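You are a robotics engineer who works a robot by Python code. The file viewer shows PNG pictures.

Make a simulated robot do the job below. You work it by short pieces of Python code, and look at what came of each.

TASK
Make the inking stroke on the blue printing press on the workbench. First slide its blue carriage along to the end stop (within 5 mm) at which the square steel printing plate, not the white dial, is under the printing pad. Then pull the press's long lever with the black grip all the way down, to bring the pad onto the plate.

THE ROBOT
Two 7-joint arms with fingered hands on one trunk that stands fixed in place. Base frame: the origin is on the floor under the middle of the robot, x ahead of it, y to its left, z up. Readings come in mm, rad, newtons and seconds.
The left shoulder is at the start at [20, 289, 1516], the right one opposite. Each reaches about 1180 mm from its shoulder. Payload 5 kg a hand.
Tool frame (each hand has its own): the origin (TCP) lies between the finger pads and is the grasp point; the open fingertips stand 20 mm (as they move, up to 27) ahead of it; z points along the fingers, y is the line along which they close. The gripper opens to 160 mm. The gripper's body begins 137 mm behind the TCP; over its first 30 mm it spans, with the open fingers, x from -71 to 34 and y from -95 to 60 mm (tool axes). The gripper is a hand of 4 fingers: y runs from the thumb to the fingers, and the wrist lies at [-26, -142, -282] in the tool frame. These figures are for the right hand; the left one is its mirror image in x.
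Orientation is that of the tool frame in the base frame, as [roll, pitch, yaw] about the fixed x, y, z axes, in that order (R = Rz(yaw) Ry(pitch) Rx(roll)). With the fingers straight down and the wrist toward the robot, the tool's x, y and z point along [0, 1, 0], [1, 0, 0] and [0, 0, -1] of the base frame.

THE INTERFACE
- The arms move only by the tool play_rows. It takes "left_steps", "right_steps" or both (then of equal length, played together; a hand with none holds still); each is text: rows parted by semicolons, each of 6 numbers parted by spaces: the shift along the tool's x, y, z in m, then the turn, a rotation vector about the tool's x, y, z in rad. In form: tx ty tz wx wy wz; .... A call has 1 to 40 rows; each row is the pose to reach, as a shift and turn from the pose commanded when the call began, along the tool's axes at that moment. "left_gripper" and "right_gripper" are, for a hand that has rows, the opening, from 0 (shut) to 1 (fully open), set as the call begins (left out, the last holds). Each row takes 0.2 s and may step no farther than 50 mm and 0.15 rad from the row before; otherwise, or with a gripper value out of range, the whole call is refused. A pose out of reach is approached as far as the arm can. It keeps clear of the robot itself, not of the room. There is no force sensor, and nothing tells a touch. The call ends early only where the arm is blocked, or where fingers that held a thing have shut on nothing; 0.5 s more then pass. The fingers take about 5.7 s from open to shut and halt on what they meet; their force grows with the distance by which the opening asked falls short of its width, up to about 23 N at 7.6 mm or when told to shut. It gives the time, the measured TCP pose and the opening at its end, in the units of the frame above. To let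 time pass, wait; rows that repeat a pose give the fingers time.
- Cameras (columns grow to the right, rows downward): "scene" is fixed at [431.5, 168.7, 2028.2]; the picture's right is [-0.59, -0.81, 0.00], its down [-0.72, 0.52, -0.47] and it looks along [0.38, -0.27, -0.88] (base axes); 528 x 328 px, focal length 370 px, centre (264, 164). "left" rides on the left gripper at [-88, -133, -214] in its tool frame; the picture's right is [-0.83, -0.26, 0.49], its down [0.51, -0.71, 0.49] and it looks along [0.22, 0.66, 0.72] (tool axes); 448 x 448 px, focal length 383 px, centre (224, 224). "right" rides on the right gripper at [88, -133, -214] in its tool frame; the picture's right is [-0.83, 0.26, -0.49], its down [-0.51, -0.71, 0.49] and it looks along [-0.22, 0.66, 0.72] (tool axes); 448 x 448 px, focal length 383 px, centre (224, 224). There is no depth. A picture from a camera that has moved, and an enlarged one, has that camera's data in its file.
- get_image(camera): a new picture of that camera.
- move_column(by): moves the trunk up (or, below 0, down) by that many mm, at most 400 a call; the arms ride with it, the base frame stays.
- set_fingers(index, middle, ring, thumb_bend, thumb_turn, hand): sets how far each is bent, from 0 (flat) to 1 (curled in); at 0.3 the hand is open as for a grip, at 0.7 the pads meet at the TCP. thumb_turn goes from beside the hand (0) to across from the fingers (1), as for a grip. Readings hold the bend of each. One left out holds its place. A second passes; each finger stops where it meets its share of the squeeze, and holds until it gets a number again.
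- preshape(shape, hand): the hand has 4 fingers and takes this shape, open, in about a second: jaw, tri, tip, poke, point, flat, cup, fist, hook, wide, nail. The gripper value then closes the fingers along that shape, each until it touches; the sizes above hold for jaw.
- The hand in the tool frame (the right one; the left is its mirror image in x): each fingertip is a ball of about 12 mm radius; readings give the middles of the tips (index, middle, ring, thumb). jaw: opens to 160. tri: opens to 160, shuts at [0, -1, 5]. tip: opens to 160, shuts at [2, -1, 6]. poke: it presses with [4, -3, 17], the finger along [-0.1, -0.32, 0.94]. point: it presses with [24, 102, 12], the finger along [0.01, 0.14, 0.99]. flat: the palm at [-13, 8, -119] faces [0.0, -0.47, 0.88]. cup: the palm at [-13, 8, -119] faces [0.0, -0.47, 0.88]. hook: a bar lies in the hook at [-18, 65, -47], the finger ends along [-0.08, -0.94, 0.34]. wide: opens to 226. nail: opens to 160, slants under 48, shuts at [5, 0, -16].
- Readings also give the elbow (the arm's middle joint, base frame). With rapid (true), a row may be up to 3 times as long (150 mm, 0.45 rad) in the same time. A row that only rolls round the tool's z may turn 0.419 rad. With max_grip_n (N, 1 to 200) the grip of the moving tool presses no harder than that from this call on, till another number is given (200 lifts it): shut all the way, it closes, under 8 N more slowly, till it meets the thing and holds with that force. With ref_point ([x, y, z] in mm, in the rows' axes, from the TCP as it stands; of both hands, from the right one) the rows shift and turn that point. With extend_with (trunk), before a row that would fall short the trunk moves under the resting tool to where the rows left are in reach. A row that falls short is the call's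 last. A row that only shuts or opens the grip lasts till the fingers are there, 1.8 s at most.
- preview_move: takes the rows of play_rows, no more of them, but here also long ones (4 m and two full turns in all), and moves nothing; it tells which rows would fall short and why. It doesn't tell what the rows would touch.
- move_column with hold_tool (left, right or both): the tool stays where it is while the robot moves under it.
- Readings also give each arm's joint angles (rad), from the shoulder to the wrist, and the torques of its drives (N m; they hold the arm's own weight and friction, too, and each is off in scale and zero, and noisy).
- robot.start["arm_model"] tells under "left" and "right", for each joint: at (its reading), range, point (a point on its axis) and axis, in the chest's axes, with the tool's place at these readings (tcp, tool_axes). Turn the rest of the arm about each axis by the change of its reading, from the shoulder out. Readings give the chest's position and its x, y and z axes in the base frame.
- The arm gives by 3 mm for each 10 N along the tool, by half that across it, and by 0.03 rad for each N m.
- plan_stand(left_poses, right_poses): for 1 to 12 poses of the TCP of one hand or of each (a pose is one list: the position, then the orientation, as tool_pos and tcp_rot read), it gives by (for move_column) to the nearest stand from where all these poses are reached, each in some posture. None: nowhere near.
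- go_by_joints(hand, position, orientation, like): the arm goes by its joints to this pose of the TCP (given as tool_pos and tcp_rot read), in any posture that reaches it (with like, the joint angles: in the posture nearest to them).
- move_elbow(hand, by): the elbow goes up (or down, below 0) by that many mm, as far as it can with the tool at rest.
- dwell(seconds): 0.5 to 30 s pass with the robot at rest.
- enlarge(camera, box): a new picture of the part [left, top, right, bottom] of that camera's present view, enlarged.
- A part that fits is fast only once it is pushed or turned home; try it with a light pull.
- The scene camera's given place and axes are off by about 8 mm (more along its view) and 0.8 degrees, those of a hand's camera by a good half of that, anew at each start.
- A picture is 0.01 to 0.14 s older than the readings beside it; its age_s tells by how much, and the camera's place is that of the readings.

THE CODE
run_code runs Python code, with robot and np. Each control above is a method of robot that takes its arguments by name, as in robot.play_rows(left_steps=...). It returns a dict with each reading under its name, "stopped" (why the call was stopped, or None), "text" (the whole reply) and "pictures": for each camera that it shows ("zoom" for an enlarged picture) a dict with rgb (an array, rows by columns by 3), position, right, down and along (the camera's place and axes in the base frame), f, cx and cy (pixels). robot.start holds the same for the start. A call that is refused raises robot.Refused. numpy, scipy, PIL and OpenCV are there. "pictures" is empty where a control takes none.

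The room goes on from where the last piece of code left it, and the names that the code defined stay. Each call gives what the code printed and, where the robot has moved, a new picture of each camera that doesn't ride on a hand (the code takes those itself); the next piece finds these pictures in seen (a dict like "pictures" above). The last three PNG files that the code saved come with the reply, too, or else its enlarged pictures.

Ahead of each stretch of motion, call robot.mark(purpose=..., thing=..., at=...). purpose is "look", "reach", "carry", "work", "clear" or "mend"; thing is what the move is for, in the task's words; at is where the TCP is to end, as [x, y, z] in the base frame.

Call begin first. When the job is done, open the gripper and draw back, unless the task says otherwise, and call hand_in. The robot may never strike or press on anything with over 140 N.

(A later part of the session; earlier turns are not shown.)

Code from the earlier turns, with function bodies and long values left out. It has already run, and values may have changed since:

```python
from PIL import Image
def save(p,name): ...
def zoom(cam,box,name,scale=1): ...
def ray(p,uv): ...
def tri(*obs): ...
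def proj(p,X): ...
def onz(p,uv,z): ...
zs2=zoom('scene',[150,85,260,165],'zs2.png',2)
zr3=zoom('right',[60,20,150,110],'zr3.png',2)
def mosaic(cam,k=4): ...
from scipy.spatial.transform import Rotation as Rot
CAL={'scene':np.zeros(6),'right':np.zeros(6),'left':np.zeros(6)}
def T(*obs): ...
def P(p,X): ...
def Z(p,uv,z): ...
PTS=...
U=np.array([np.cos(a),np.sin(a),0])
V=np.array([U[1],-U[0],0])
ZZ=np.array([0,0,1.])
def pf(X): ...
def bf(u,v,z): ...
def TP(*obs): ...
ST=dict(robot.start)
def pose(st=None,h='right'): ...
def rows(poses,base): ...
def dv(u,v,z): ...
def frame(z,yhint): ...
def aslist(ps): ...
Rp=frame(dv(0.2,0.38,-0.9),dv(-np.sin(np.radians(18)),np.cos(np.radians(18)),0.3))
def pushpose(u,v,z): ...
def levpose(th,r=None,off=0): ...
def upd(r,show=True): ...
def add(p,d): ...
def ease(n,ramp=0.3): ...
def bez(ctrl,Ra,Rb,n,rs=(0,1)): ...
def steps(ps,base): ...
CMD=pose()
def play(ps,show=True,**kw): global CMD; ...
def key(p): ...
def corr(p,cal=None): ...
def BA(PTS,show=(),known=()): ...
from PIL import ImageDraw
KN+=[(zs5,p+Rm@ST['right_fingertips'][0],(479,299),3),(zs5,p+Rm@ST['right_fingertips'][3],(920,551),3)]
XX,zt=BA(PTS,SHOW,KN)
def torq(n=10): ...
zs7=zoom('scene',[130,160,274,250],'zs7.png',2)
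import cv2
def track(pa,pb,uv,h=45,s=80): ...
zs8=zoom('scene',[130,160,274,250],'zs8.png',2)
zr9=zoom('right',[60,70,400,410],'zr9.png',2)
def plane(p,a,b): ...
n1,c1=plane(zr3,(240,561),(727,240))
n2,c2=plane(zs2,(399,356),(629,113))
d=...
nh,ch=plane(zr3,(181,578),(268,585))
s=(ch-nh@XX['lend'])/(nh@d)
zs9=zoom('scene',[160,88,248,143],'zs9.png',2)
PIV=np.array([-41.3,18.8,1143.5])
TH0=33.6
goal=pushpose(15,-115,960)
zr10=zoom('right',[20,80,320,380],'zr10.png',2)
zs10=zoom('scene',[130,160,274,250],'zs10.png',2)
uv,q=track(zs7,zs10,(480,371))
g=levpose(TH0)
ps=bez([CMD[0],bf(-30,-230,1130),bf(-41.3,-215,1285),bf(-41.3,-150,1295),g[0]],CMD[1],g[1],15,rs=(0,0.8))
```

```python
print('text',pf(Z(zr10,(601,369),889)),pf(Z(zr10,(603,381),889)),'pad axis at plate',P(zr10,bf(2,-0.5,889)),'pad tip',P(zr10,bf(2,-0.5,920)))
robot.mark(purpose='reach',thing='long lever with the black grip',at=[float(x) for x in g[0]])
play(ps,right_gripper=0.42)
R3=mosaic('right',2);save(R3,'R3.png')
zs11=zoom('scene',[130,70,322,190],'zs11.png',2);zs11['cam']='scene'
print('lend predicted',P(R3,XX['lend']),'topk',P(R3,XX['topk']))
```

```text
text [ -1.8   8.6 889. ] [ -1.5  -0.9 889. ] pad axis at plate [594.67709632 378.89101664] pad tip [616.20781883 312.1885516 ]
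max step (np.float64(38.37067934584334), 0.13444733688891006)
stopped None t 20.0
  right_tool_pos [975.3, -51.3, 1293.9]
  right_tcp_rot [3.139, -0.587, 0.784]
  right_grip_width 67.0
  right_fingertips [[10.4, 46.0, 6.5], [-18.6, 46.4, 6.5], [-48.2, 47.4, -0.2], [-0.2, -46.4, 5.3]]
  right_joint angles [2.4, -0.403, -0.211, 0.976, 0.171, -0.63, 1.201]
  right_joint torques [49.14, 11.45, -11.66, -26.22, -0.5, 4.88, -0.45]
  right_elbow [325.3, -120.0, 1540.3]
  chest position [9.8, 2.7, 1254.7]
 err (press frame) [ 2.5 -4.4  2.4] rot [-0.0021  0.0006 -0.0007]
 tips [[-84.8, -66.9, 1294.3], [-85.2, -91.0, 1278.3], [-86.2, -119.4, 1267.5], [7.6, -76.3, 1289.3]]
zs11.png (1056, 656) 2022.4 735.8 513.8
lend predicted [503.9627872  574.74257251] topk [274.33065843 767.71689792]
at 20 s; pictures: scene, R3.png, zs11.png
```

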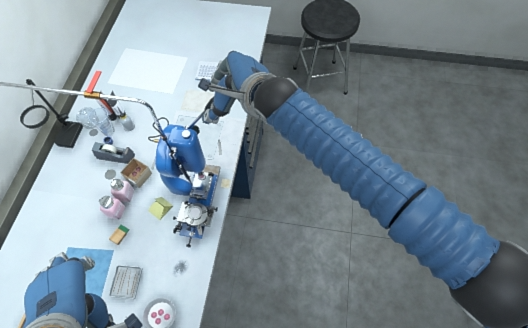

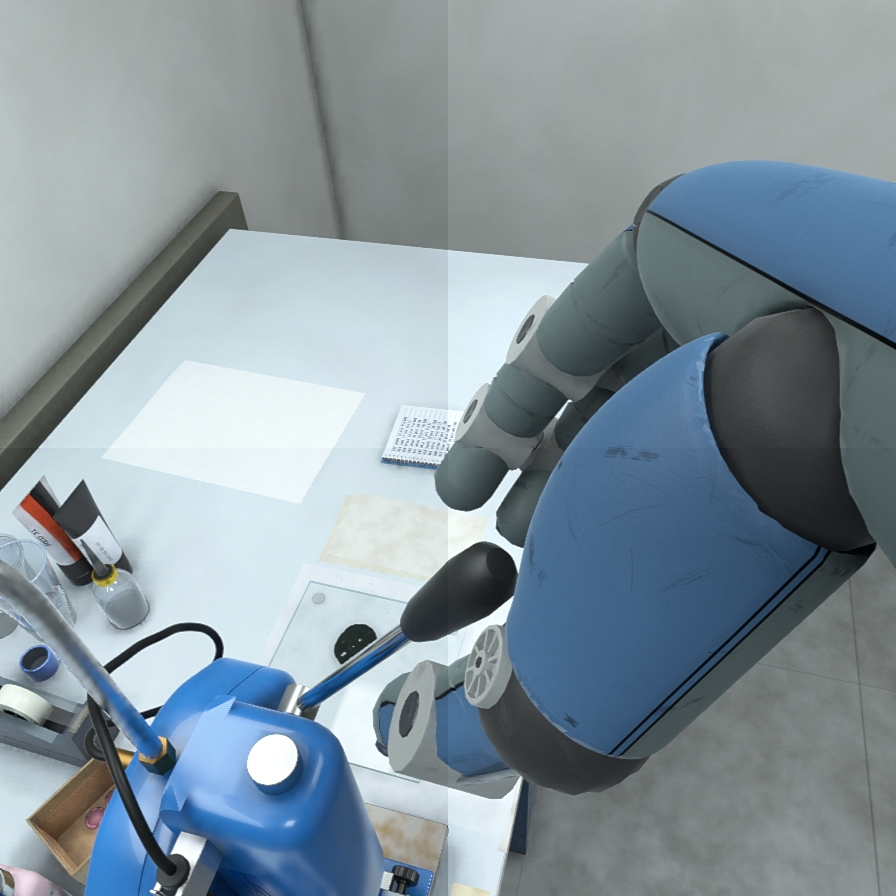

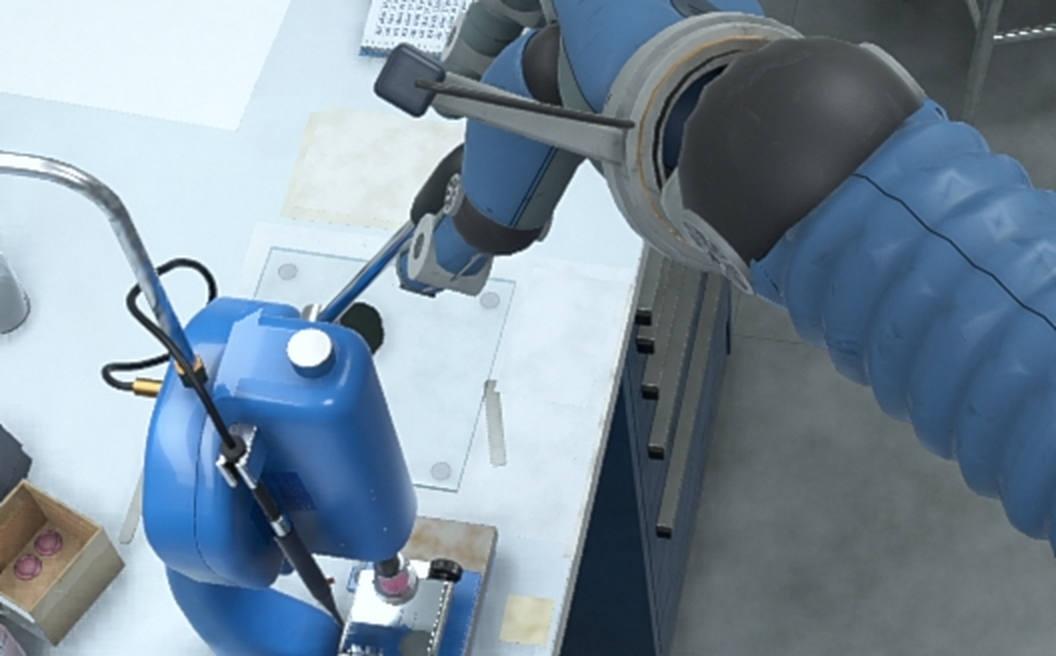

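```python
zr11=zoom('right',[110,240,280,410],'zr11.png',2);zr11['cam']='right'
def lever_pt(th,r): 
    t=np.radians(th);return bf(PIV[0],PIV[1]-r*np.sin(t),PIV[2]+r*np.cos(t))
def overlay(pic,th,nm,Lg=198):
    im=Image.fromarray(pic['rgb']);dr=ImageDraw.Draw(im)
    d=(lever_pt(th,1)-lever_pt(th,0));w=np.cross(d,U)
    for ss,rad in ((0,6),(19,12.7),(55,9),(120,4.5),(Lg-9,4.5)):
        dr.line([tuple(P(pic,lever_pt(th,Lg-ss)+rad*(np.cos(t)*U+np.sin(t)*w))) for t in np.linspace(0,6.284,40)],fill='red')
    for uu in (-7,6):
        dr.line([tuple(P(pic,lever_pt(th,0)+uu*U+9.7*(np.cos(t)*V+np.sin(t)*ZZ))) for t in np.linspace(0,6.284,40)],fill='yellow')
    c=P(pic,XX['topk']);dr.ellipse([c[0]-3,c[1]-3,c[0]+3,c[1]+3],outline='red')
    im.save(nm)
overlay(zr11,TH0,'o3.png')
R3b=mosaic('right',4)
print({n:P(R3b,XX[n]).round(0).tolist() for n in ('pA','pB','pC','pD','gf1','g1','n1','topk','lend')})
Image.fromarray(R3b['rgb'][600:1700,0:1100]).save('R3c.png')
```

```text
zr11.png (896, 896) 2016.8 600.8 -84.4
{'pA': [208.0, 920.0], 'pB': [374.0, 726.0], 'pC': [734.0, 793.0], 'pD': [604.0, 1014.0], 'gf1': [640.0, 1203.0], 'g1': [624.0, 1168.0], 'n1': [807.0, 815.0], 'topk': [549.0, 1535.0], 'lend': [1008.0, 1149.0]}
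at 20 s; pictures: zr11.png, o3.png, R3c.png
```

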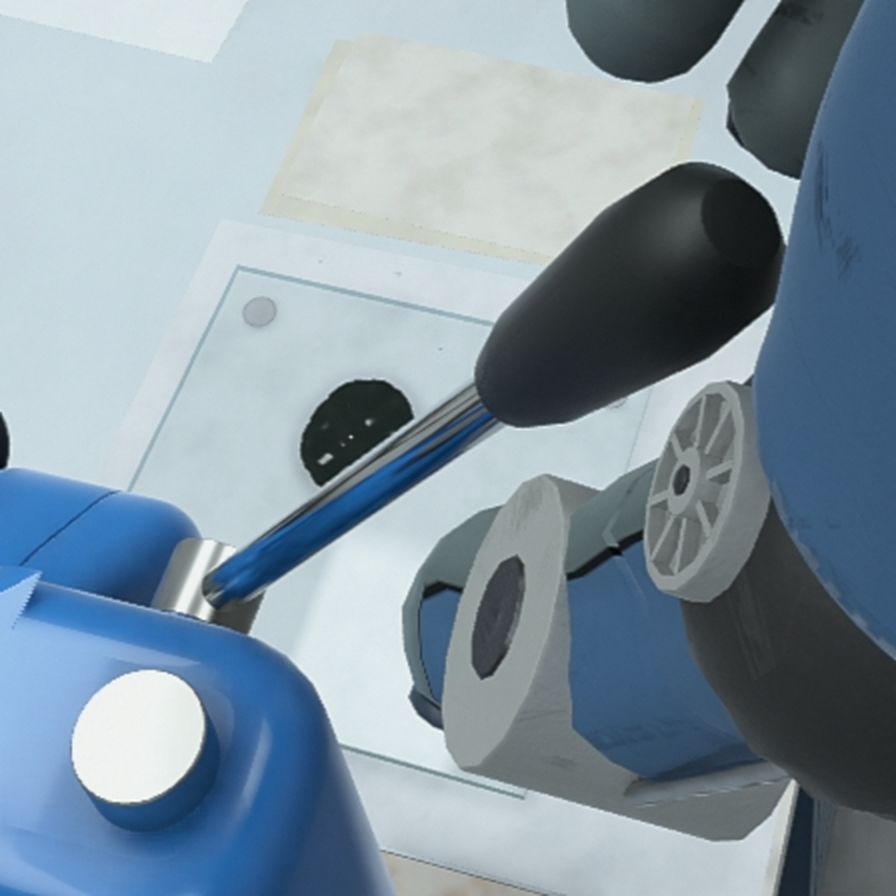

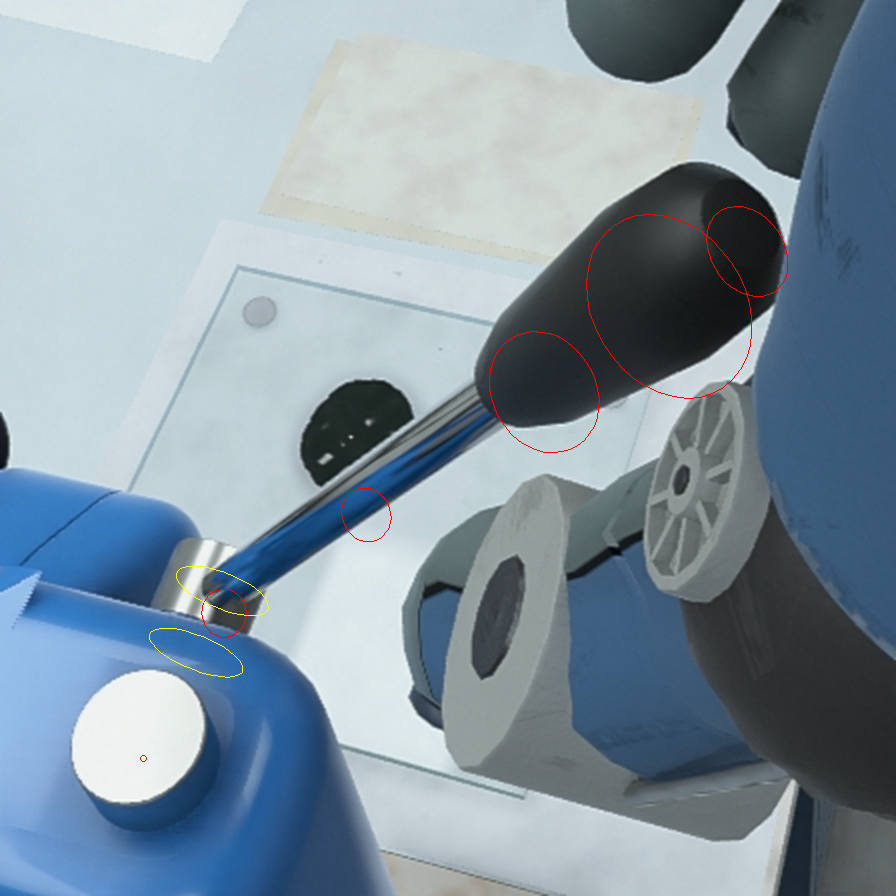

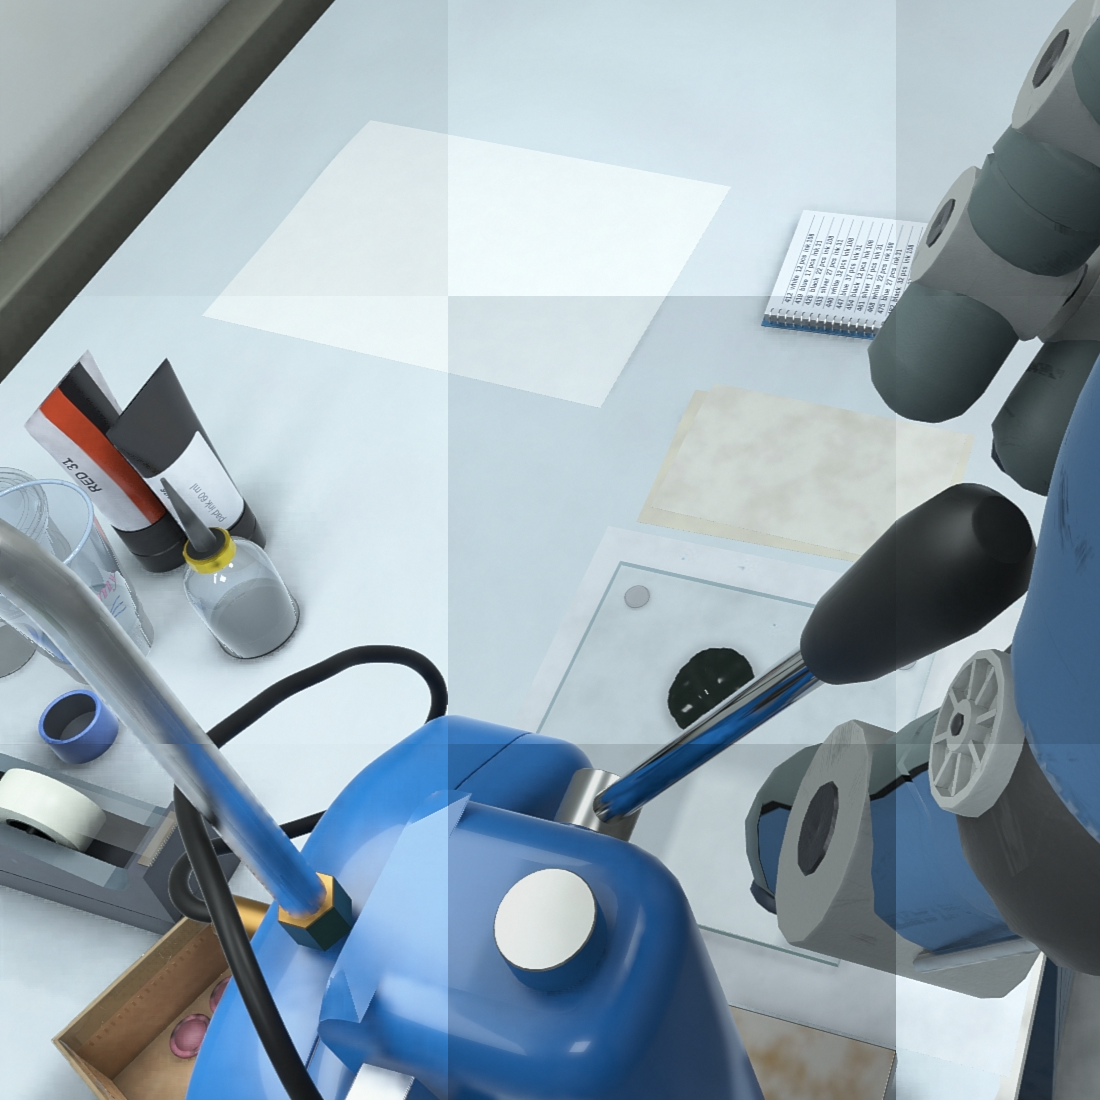

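```python
add(R3b,{'pA':(203,915),'pB':(370,721),'pC':(730,787),'pD':(600,1008),'n1':(803,809),'bt':(167,958),'bt2':(107,1036),'rt':(89,949),'rt2':(25,1025),'noz':(164,1078),'box':(52,1641)})
add(zr11,{'gf1':(259.5,311.5),'g1':(237,265),'topk':(139,737),'lend':(742,222),'b4':(261,212)})
PTS['lroot']=('',[(zr11,(221,592)),(zr3,(222,570))])
p,Rm=pose()
KN+=[(R3b,p+Rm@ST['right_fingertips'][0],(928,963),6)]
CAL_old=dict(CAL);XX_old=dict(XX)
XX,zt=BA(PTS,['dial','topk','lend','lroot','text1'],KN)
print('lend in tool (nominal)',Rm.T@(XX['lend']-p))
# relative to the fingers: drop the picture's own pose correction
q=corr(zr11);q0=corr(zr11,{'right':CAL['right']})
Mq=np.stack([q['right'],q['down'],q['along']],1);M0=np.stack([q0['right'],q0['down'],q0['along']],1)
for n in ('lend','lroot'):
    X=q0['position']+M0@Mq.T@(XX[n]-q['position']);print(n,pf(X),(Rm.T@(X-p)).round(1))
for t in ST['right_fingertips']: print(proj(corr(R3b,{'right':CAL['right']}),p+Rm@t))
dl=XX['lend']-XX['lroot'];dl/=np.linalg.norm(dl);print(np.degrees(np.arctan2(-dl@V,dl[2])),dl@U)
d0=dv(0,-np.sin(np.radians(TH0)),np.cos(np.radians(TH0)))
nh,ch=plane(zr11,(220.5,563),(200,620));s=(ch-nh@XX['lend'])/(nh@d0);print(s,pf(XX['lend']+s*d0))
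```

```text
cost 54.216010487985415 zt 800.5054582795425 1.3578553477966189
scene [-1.8 -0.4 -1.1] [ 0.55 -0.82  0.32]
right [ 0.1  8.1 -3.9] [ 0.04 -0.33 -0.26]
left [-1.  -1.1 -4.6] [-0.31 -0.06 -0.1 ]
('left', np.float64(606.0), np.float64(309.0), np.float64(1673.0)) [-0.1 -0.   0.1] [-0.03  0.    0.02]
('left', np.float64(607.0), np.float64(310.0), np.float64(1412.0)) [ 0.  -0.  -0.2] [ 0.01 -0.01 -0.03]
('right', np.float64(536.0), np.float64(-168.0), np.float64(1342.0)) [-0.4 -0.4 -0.1] [ 0.04 -0.05  0.04]
('right', np.float64(537.0), np.float64(-166.0), np.float64(1602.0)) [0.  0.3 0.1] [-0.05 -0.05 -0.05]
('right', np.float64(724.0), np.float64(-173.0), np.float64(1066.0)) [ 0.1 -0.6  0.1] [0.08 0.02 0.  ]
('right', np.float64(851.0), np.float64(11.0), np.float64(1522.0)) [ 0.2  1.1 -0.2] [-0.05  0.06 -0.02]
dial [ 26.5  -0.3 904.7] [1.1 0.7 1.2] maxerr 0.3
topk [   1.9   -0.9 1198. ] [1.1 0.7 1.5] maxerr 0.5
lend [ -42.5  -91.1 1308. ] [1.  0.6 1.4] maxerr 0.2
text1 [-89.    5.  888.1] [1.7 0.8 1.9] maxerr 0.6
lroot [ -41.8   12.8 1153. ] [1.3 0.7 1.7] maxerr 0.2
lend in tool (nominal) [ -2.1429042    3.78751302 -18.36552993]
lend [ -43.5  -90.4 1308.8] [ -1.1   4.7 -18.6]
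lroot [ -42.8   13.6 1153.9] [ -0.3   3.7 167.9]
[932.88347596 978.08555396]
[1054.59567869 1049.7212567 ]
[1194.76929066 1104.55608198]
[ 842.95756614 1449.24157495]
33.82152404282453 -0.003853670634066542
-197.85689703597214 [ -42.5   18.4 1143.2]
at 20 s; pictures: none, as the robot has not moved
```

```python
PIV=np.array([-42.3,18.4,1143.3]);TH0=33.7;RG=171
GP=np.array([-3,1.5,5.])
def levpose(th,r=None,off=0):
    t2=np.radians(th+off)
    Rm=frame(dv(0,np.sin(t2),-np.cos(t2)),-U)
    return lever_pt(th,r or RG)-Rm@GP,Rm
CMD=pose()
g=levpose(TH0);print(CMD[1].T@(g[0]-CMD[0]))
play([g]*9,right_gripper=0)
print(ST['right_bend'])
zr12=zoom('right',[110,190,330,410],'zr12.png',2);zr12['cam']='right'
zsA=zoom('scene',[160,150,248,205],'zsA.png',2);zsA['cam']='scene'
```

```text
[0.56527354 2.00562373 3.39772442]
max step (np.float64(3.9857987852073102), 0.0025218931227578034)
stopped None t 22.4
  right_tool_pos [980.6, -50.2, 1292.1]
  right_tcp_rot [3.141, -0.587, 0.783]
  right_grip_width 9.8
  right_fingertips [[11.1, 15.0, 7.0], [-19.8, 16.3, 6.6], [-48.7, 12.2, 1.3], [0.2, -22.2, 4.5]]
  right_joint angles [2.388, -0.391, -0.192, 0.955, 0.129, -0.634, 1.225]
  right_joint torques [48.48, 11.11, -12.04, -25.38, -0.61, 4.59, -0.45]
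  right_elbow [329.5, -127.7, 1535.3]
  chest position [10.0, 2.6, 1254.7]
 err (press frame) [-0.9  2.2  0.7] rot [-0.0007 -0.0012  0.0001]
 tips [[-56.8, -61.5, 1292.4], [-58.0, -87.4, 1275.6], [-53.9, -114.4, 1264.1], [-19.6, -71.9, 1288.5]]
[0.68, 0.68, 0.7, 0.66, 1.0]
zr12.png (896, 896) 1558.4 464.2 138.4
zsA.png (1056, 656) 4412.4 1243.6 167.0
at 22 s; pictures: scene, zr12.png, zsA.png
```

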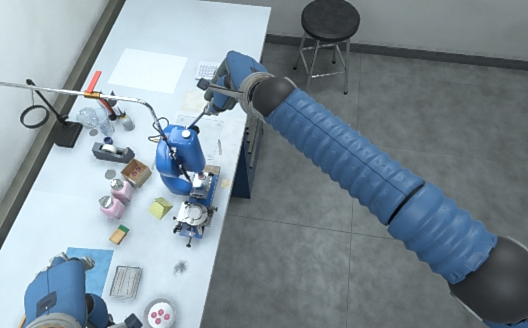

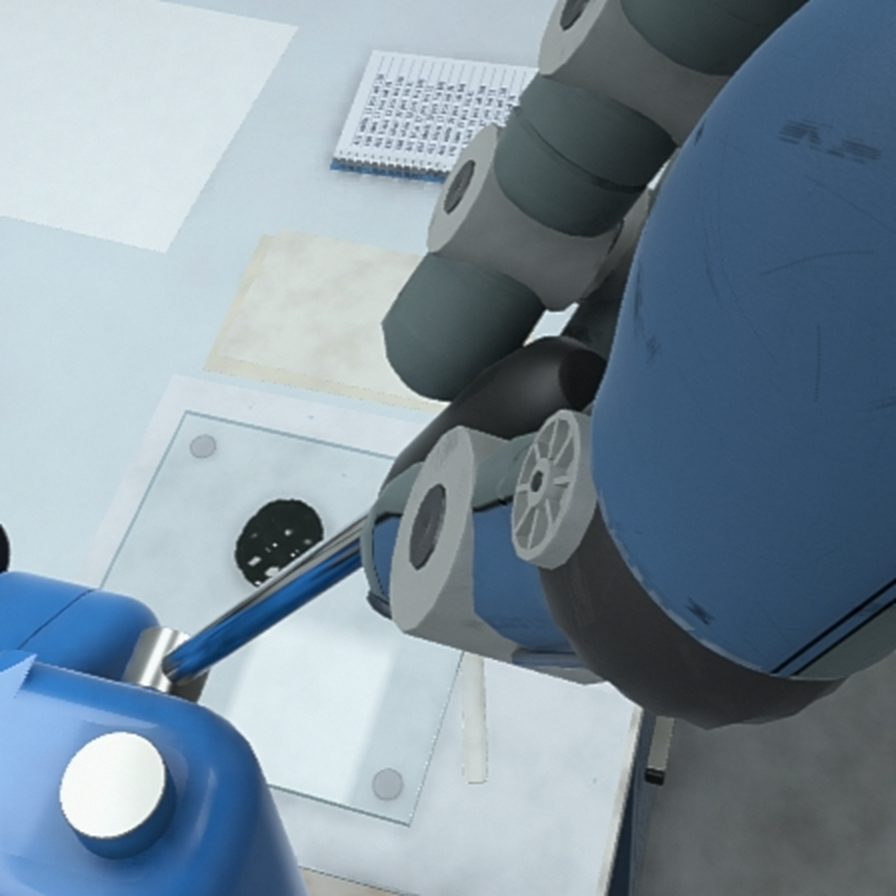

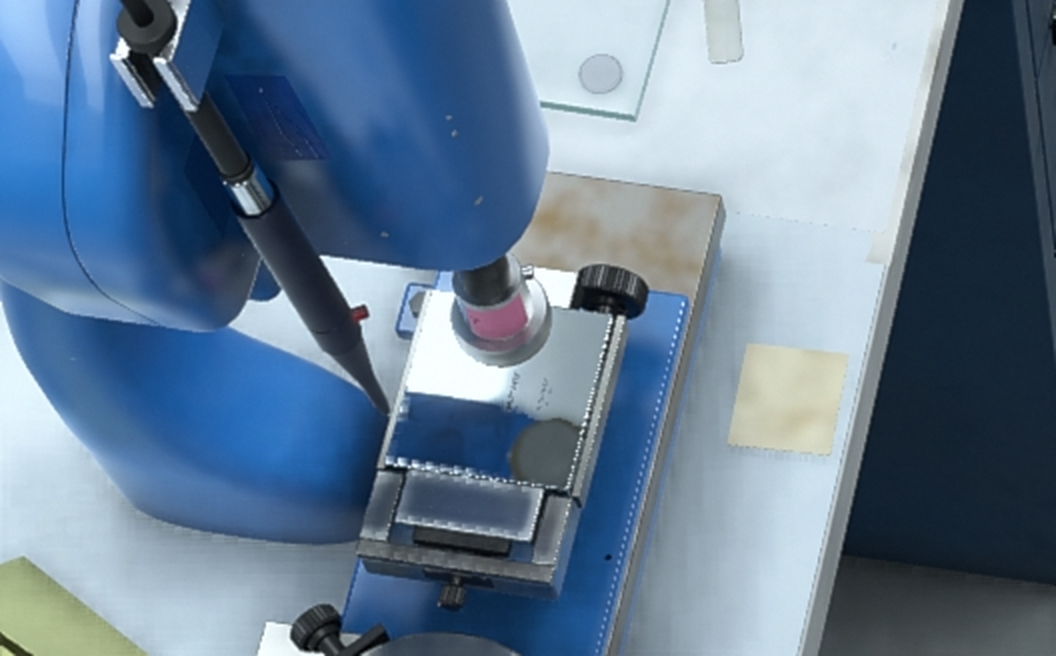

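```python
CMD=(0.5*(CMD[0]+pose()[0]),CMD[1])
def arc(a,b,n,**kw): return [levpose(a+(b-a)*e,**kw) for e in ease(n)]
PAD=bf(1.3,-0.6,950)
def pad_drop(pic):
    uv,q=track(zsA,pic,(497,318),30,110)
    zs=np.linspace(-5,45,501);pp=P(zsA,PAD-zs[:,None]*ZZ)-P(zsA,PAD)+[497,318]
    i=np.argmin(np.linalg.norm(pp-uv,axis=1));return round(zs[i],1),q,uv,np.linalg.norm(pp[i]-uv)
robot.mark(purpose='work',thing='long lever with the black grip',at=[float(x) for x in levpose(79)[0]])
play(arc(TH0,79,11))
zsB=zoom('scene',[160,150,248,205],'zsB.png',2);zsB['cam']='scene'
print(pad_drop(zsB))
R4=mosaic('right',2);overlay(R4,79,'R4.png')
```

```text
max step (np.float64(16.106002263577977), 0.0915300324896893)
stopped None t 25.2
  right_tool_pos [923.8, -104.0, 1183.1]
  right_tcp_rot [3.131, -1.386, 0.793]
  right_grip_width 6.7
  right_fingertips [[10.9, 13.5, 5.4], [-19.6, 16.0, 6.1], [-47.7, 10.3, 1.4], [-0.6, -17.6, 5.3]]
  right_joint angles [2.328, -0.021, 0.173, 1.756, 0.03, 0.857, 1.328]
  right_joint torques [42.66, 4.3, -1.02, -19.84, 0.69, 4.8, -0.69]
  right_elbow [366.9, -274.3, 1540.1]
  chest position [8.2, 1.9, 1255.1]
 err (press frame) [1.  1.  3.3] rot [-0.0009  0.0072 -0.0018]
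 tips [[-53.3, -145.5, 1192.8], [-55.8, -150.4, 1162.7], [-50.2, -160.2, 1136.0], [-22.2, -147.7, 1181.5]]
zsB.png (1056, 656) 4412.4 1243.6 167.0
(np.float64(33.7), 0.853, array([517.1496 , 371.54803], dtype=float32), np.float64(0.46647124895747305))
at 25 s; pictures: scene, zsB.png, R4.png
```

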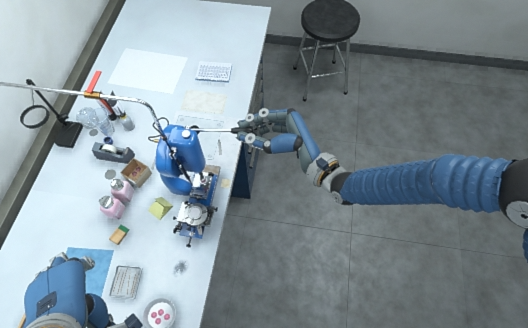

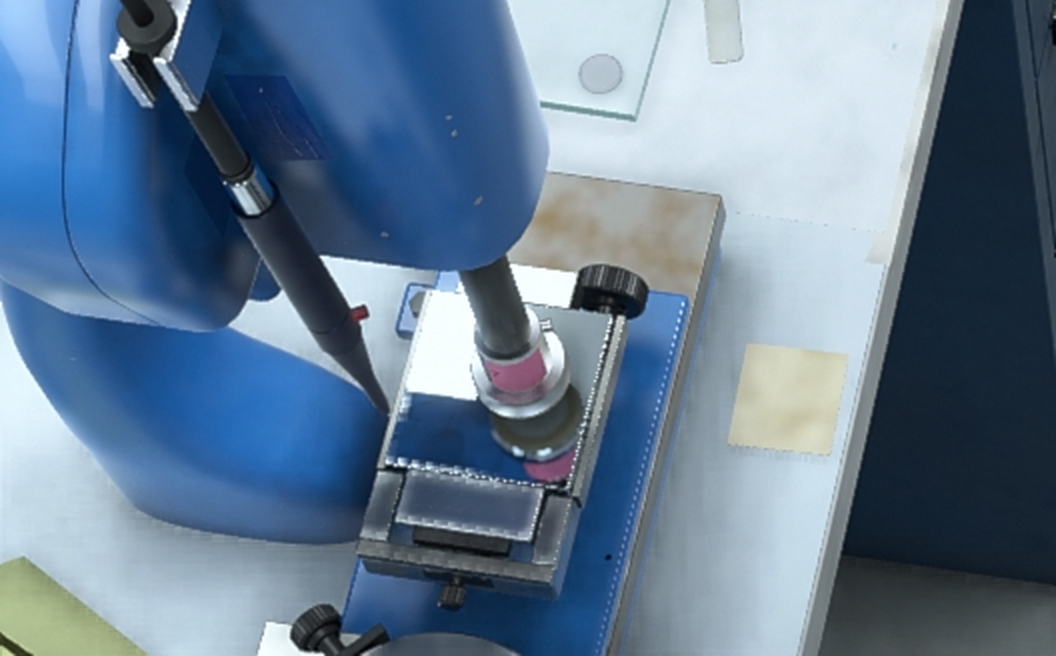

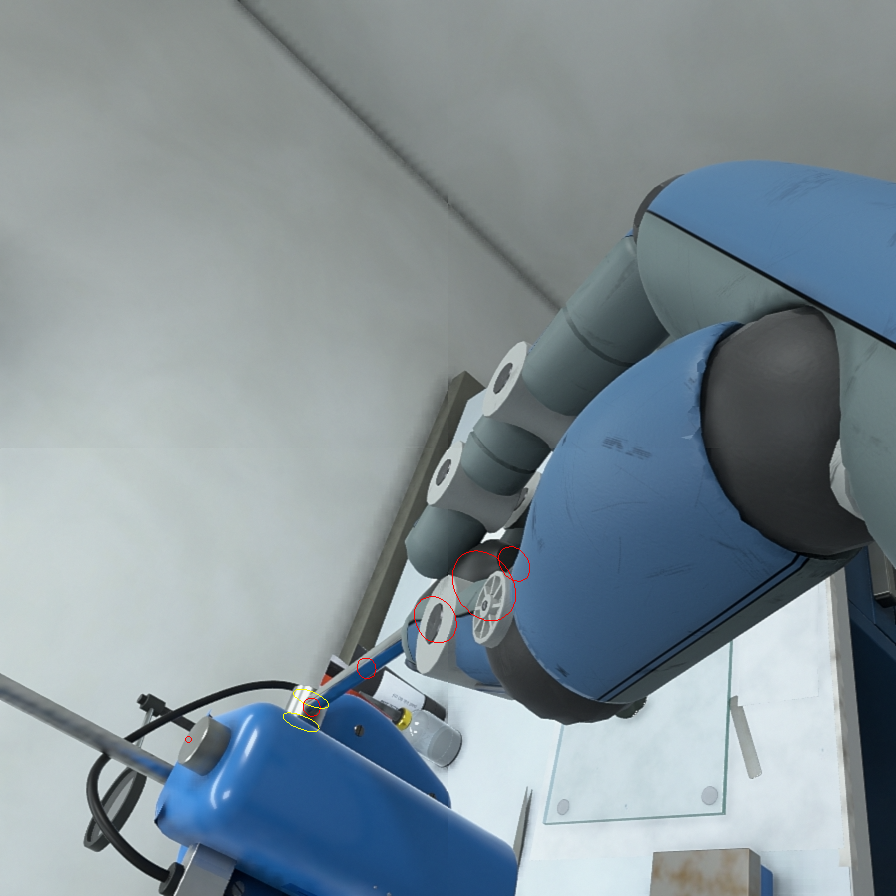

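```python
AM=robot.start['arm_model']['right']
def fk(q):
    Rm=np.eye(3);t=np.zeros(3);ax=[];pt=[]
    for i in range(7):
        a=np.array(AM['axis'][i]);p=np.array(AM['point'][i])
        ax.append(Rm@a);pt.append(Rm@p+t)
        Ri=Rot.from_rotvec(a/np.linalg.norm(a)*(q[i]-AM['at'][i])).as_matrix()
        t=t+Rm@(p-Ri@p);Rm=Rm@Ri
    return np.array(ax),np.array(pt),Rm@np.array(AM['tcp'])+t,Rm@np.array(AM['tool_axes']).T
LOG=[([2.829,-0.014,0.003,2.011,0.035,-0.168,-0.021],[33.97,0.03,0.13,-23.08,0.44,4.17,-0.22]),
([2.826,-0.014,0.003,2.005,0.03,-0.171,-0.017],[33.37,-0.66,-0.26,-23.51,0.47,4.31,-0.19]),
([1.658,0.501,0.99,1.185,-0.291,-0.164,-0.714],[53.1,-0.94,26.43,-9.22,0.89,2.62,-0.29]),
([1.527,0.414,1.066,1.035,-0.295,-0.178,-0.768],[54.98,0.4,24.41,-7.32,0.94,2.37,-0.26]),
([1.866,0.565,0.819,1.508,-0.236,-0.002,-0.654],[48.96,-2.1,26.89,-10.64,0.33,2.78,-0.28]),
([2.4,-0.403,-0.211,0.976,0.171,-0.63,1.201],[49.14,11.45,-11.66,-26.22,-0.5,4.88,-0.45])]
def reg(q):
    ax,pt,tcp,Rt=fk(q);A=np.zeros((3,7))
    for k,j in enumerate((4,5,6)):
        for m in range(3): A[k,m]=ax[j]@np.cross(Rt[:,m],ZZ)
        A[k,3+k]=1
    J=np.array([np.cross(ax[j],tcp-pt[j])/1000 for j in (4,5,6)])
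    return A[:,:6],J,Rt
A=np.vstack([reg(q)[0] for q,_ in LOG]);b=np.concatenate([t[4:] for _,t in LOG])
gp=np.linalg.lstsq(np.vstack([A,np.c_[np.zeros((3,3)),0.5*np.eye(3)]]),np.r_[b,0,0,0],rcond=None)[0];print(gp,(A@gp-b).round(2))
def load():
    A,J,Rt=reg(ST['right_joint angles']);e=np.array(ST['right_joint torques'][4:])-A@gp;j=J@Rt[:,0]
    print('resid',e.round(2),'force on hand along tool x',round(-(j@e)/(j@j),1))
load()
zsL=zoom('scene',[175,100,263,155],'zsL.png',2);zsL['cam']='scene';overlay(zsL,79,'o4.png')
zr13=zoom('right',[110,190,330,410],'zr13.png',2);zr13['cam']='right'
```

```text
[ 0.3784765   3.82697752  4.63732841  0.09932517  0.20599417 -0.46073215] [-0.05 -0.09 -0.01 -0.08 -0.23 -0.04  0.21  0.1   0.06  0.24  0.08  0.03  0.01  0.2   0.05 -0.35 -0.12  0.03]
resid [ 1.3  -1.37 -0.01] force on hand along tool x 4.6
zsL.png (1056, 656) 4412.4 1064.8 763.4
zr13.png (896, 896) 1558.4 464.2 138.4
at 25 s; pictures: zsL.png, o4.png, zr13.png
```

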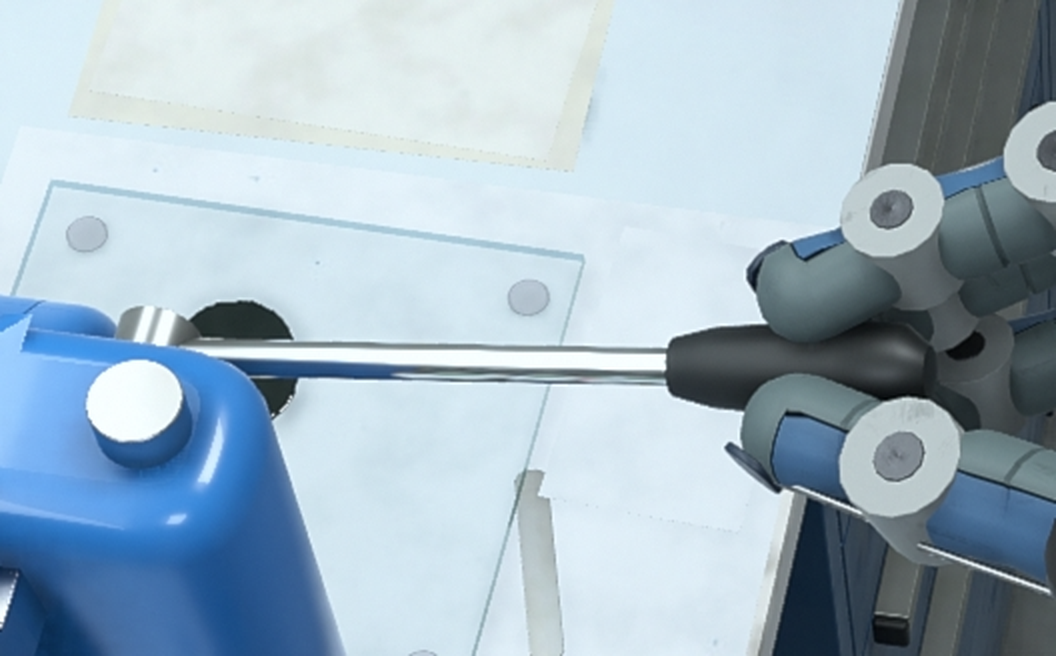

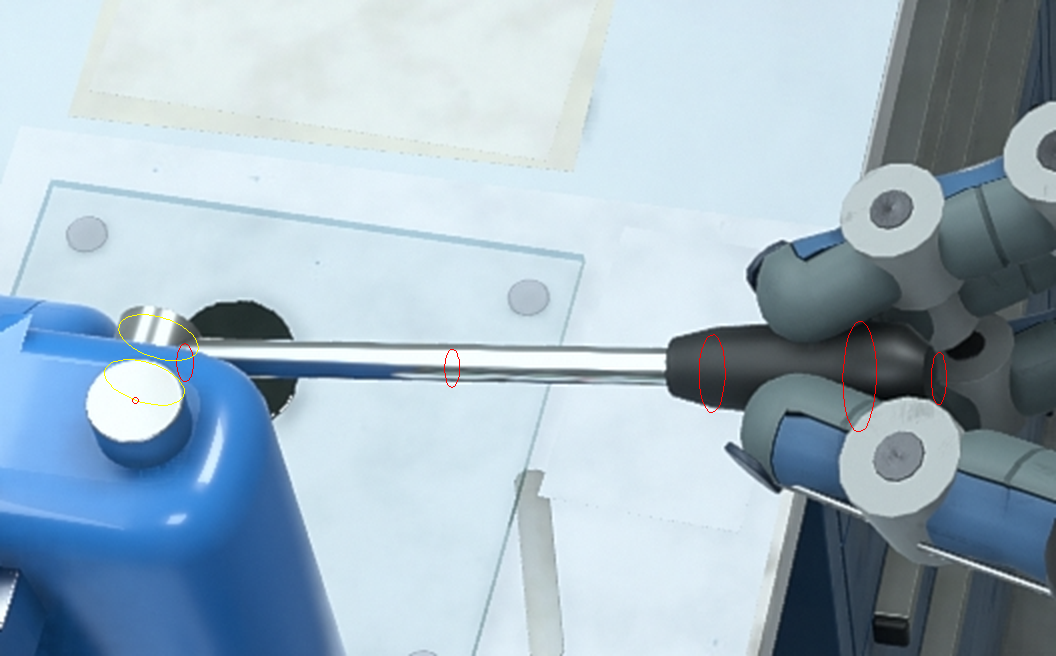

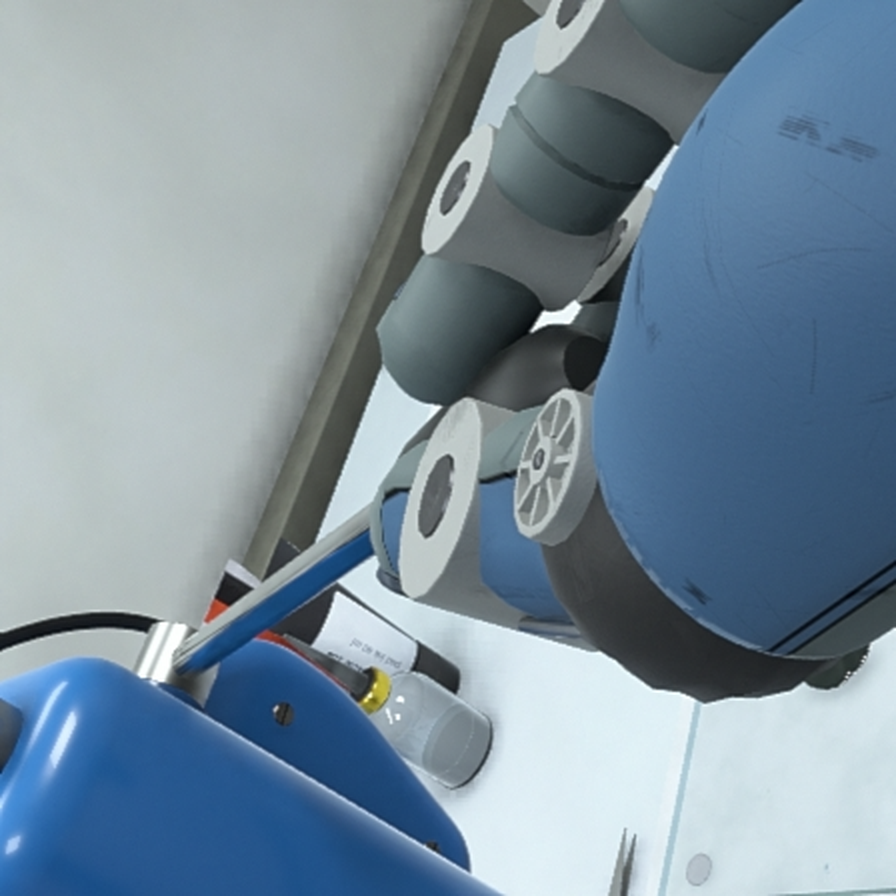

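```python
def drop_rel(pic):
    uv,q=track(zsB,pic,(517,371),24,40)
    dd=P(zsA,PAD-35*ZZ)-P(zsA,PAD-34*ZZ)
    return round(float((uv-[517,371])@dd/(dd@dd)),2),q
TH=79
robot.mark(purpose='work',thing='long lever with the black grip',at=[float(x) for x in levpose(82)[0]])
play(arc(TH,82,3));TH=82;load()
zsC=zoom('scene',[160,150,248,205],'zsC.png',2);zsC['cam']='scene'
print('extra drop',drop_rel(zsC))
zsL2=zoom('scene',[175,100,263,155],'zsL2.png',2);zsL2['cam']='scene'
print(track(zsL,zsL2,(670,368),30,50),P(zsL,lever_pt(82,133))-P(zsL,lever_pt(79,133)))
zr14=zoom('right',[110,190,330,410],'zr14.png',2);zr14['cam']='right'
```

```text
max step (np.float64(3.6398852110018205), 0.02067853061731316)
stopped None t 26.3
  right_tool_pos [924.8, -103.9, 1178.0]
  right_tcp_rot [3.053, -1.44, 0.877]
  right_grip_width 6.6
  right_fingertips [[12.7, 13.0, 6.3], [-19.6, 16.0, 6.1], [-47.7, 10.3, 1.4], [0.8, -17.7, 5.1]]
  right_joint angles [2.29, -0.01, 0.176, 1.752, 0.0, 0.935, 1.36]
  right_joint torques [33.47, 3.94, -3.5, -11.97, 0.97, 0.97, -1.23]
  right_elbow [376.6, -276.9, 1526.2]
  chest position [7.2, 3.2, 1254.9]
 err (press frame) [0.4 3.5 7.2] rot [ 0.0044  0.0094 -0.0122]
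 tips [[-53.3, -144.0, 1189.9], [-56.6, -148.4, 1158.0], [-51.3, -156.8, 1130.6], [-22.7, -147.0, 1177.9]]
resid [ 1.6  -5.21 -0.54] force on hand along tool x 17.1
zsC.png (1056, 656) 4412.4 1243.6 167.0
extra drop (0.63, 0.967)
zsL2.png (1056, 656) 4412.4 1064.8 763.4
(array([672.07446, 372.21344], dtype=float32), 0.996) [ 7.54244441 16.80132528]
zr14.png (896, 896) 1558.4 464.2 138.4
at 26 s; pictures: scene, zsC.png, zsL2.png, zr14.png
```

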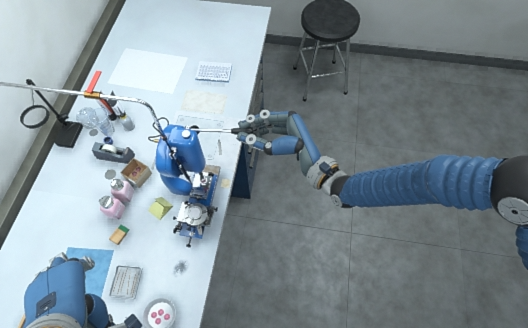

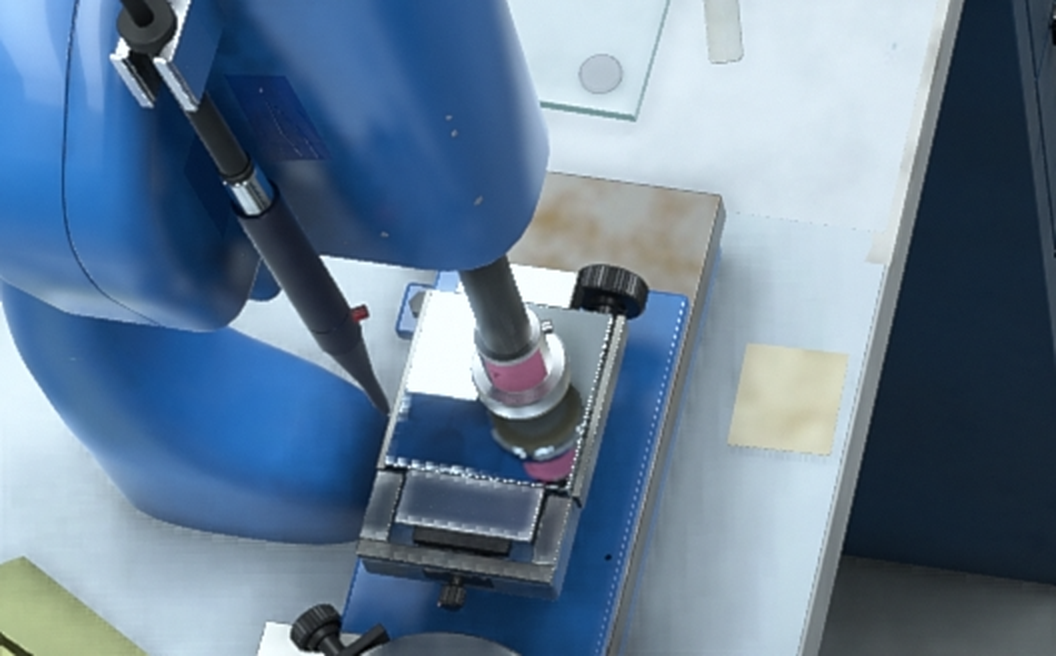

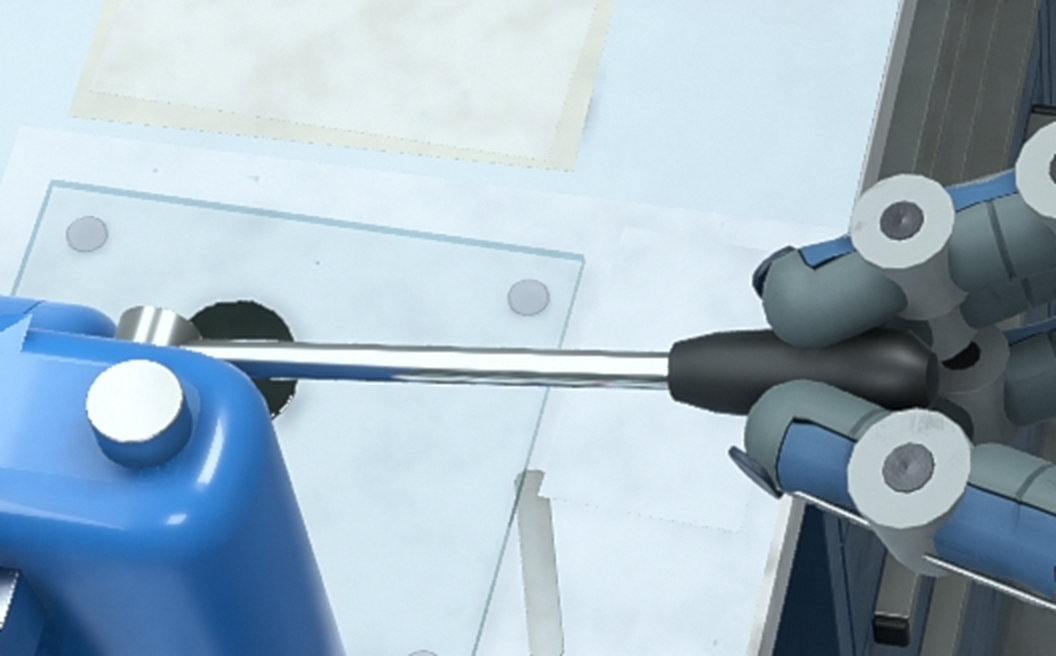

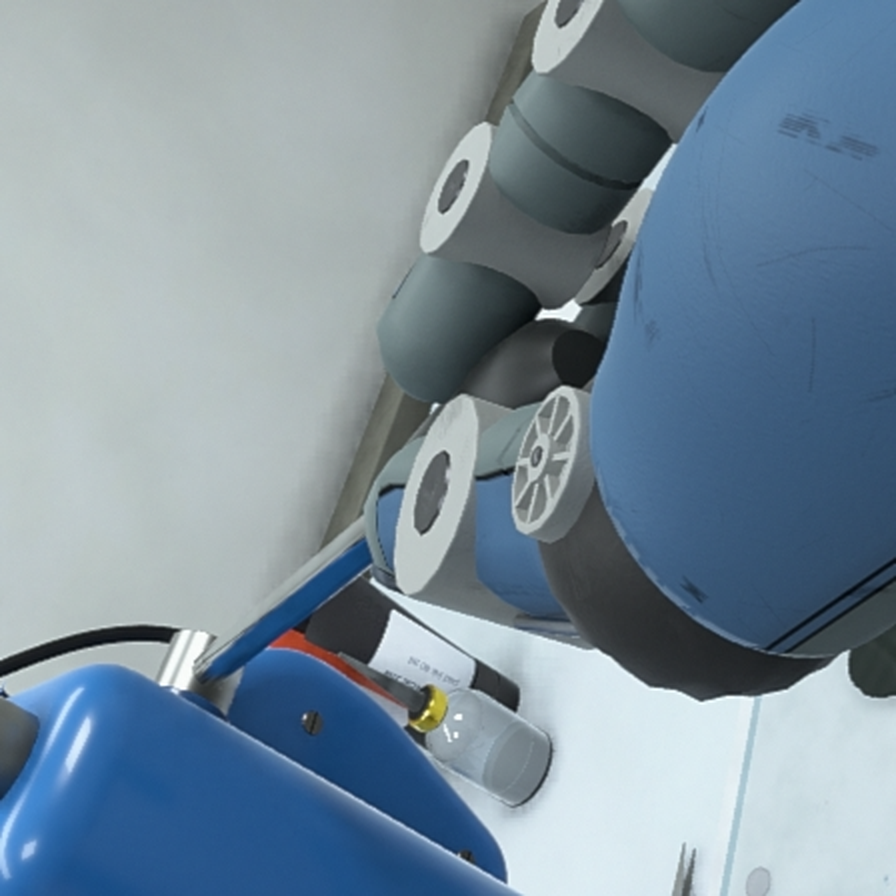

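```python
play(arc(TH,83,2));TH=83;load()
zsD=zoom('scene',[160,150,248,205],'zsD.png',2);zsD['cam']='scene'
print('extra drop',drop_rel(zsD))
zsL3=zoom('scene',[175,100,263,155],'zsL3.png',2);zsL3['cam']='scene'
print(track(zsL,zsL3,(670,368),30,50), 'top knob',track(zsL,zsL3,(135,400),60,20))
```

```text
max step (np.float64(1.5361079757964948), 0.008726646259971767)
stopped None t 26.9
  right_tool_pos [924.6, -103.9, 1177.5]
  right_tcp_rot [3.02, -1.461, 0.91]
  right_grip_width 6.6
  right_fingertips [[12.7, 13.0, 6.3], [-19.2, 16.6, 5.9], [-47.7, 10.3, 1.4], [1.8, -18.3, 5.2]]
  right_joint angles [2.276, -0.005, 0.18, 1.749, -0.009, 0.96, 1.365]
  right_joint torques [30.76, 4.62, -3.75, -9.09, 1.2, -0.5, -1.34]
  right_elbow [384.3, -281.1, 1522.0]
  chest position [6.9, 3.3, 1254.8]
 err (press frame) [0.5 3.8 9.8] rot [ 0.0044  0.0132 -0.0139]
 tips [[-53.1, -144.4, 1189.6], [-57.1, -148.3, 1158.0], [-51.3, -155.9, 1130.1], [-22.0, -146.9, 1178.5]]
resid [ 1.86 -6.68 -0.64] force on hand along tool x 21.9
zsD.png (1056, 656) 4412.4 1243.6 167.0
extra drop (0.63, 0.968)
zsL3.png (1056, 656) 4412.4 1064.8 763.4
(array([672.0696 , 372.21045], dtype=float32), 0.996) top knob (array([134.99286, 400.01172], dtype=float32), 1.0)
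at 27 s; pictures: scene, zsD.png, zsL3.png
```

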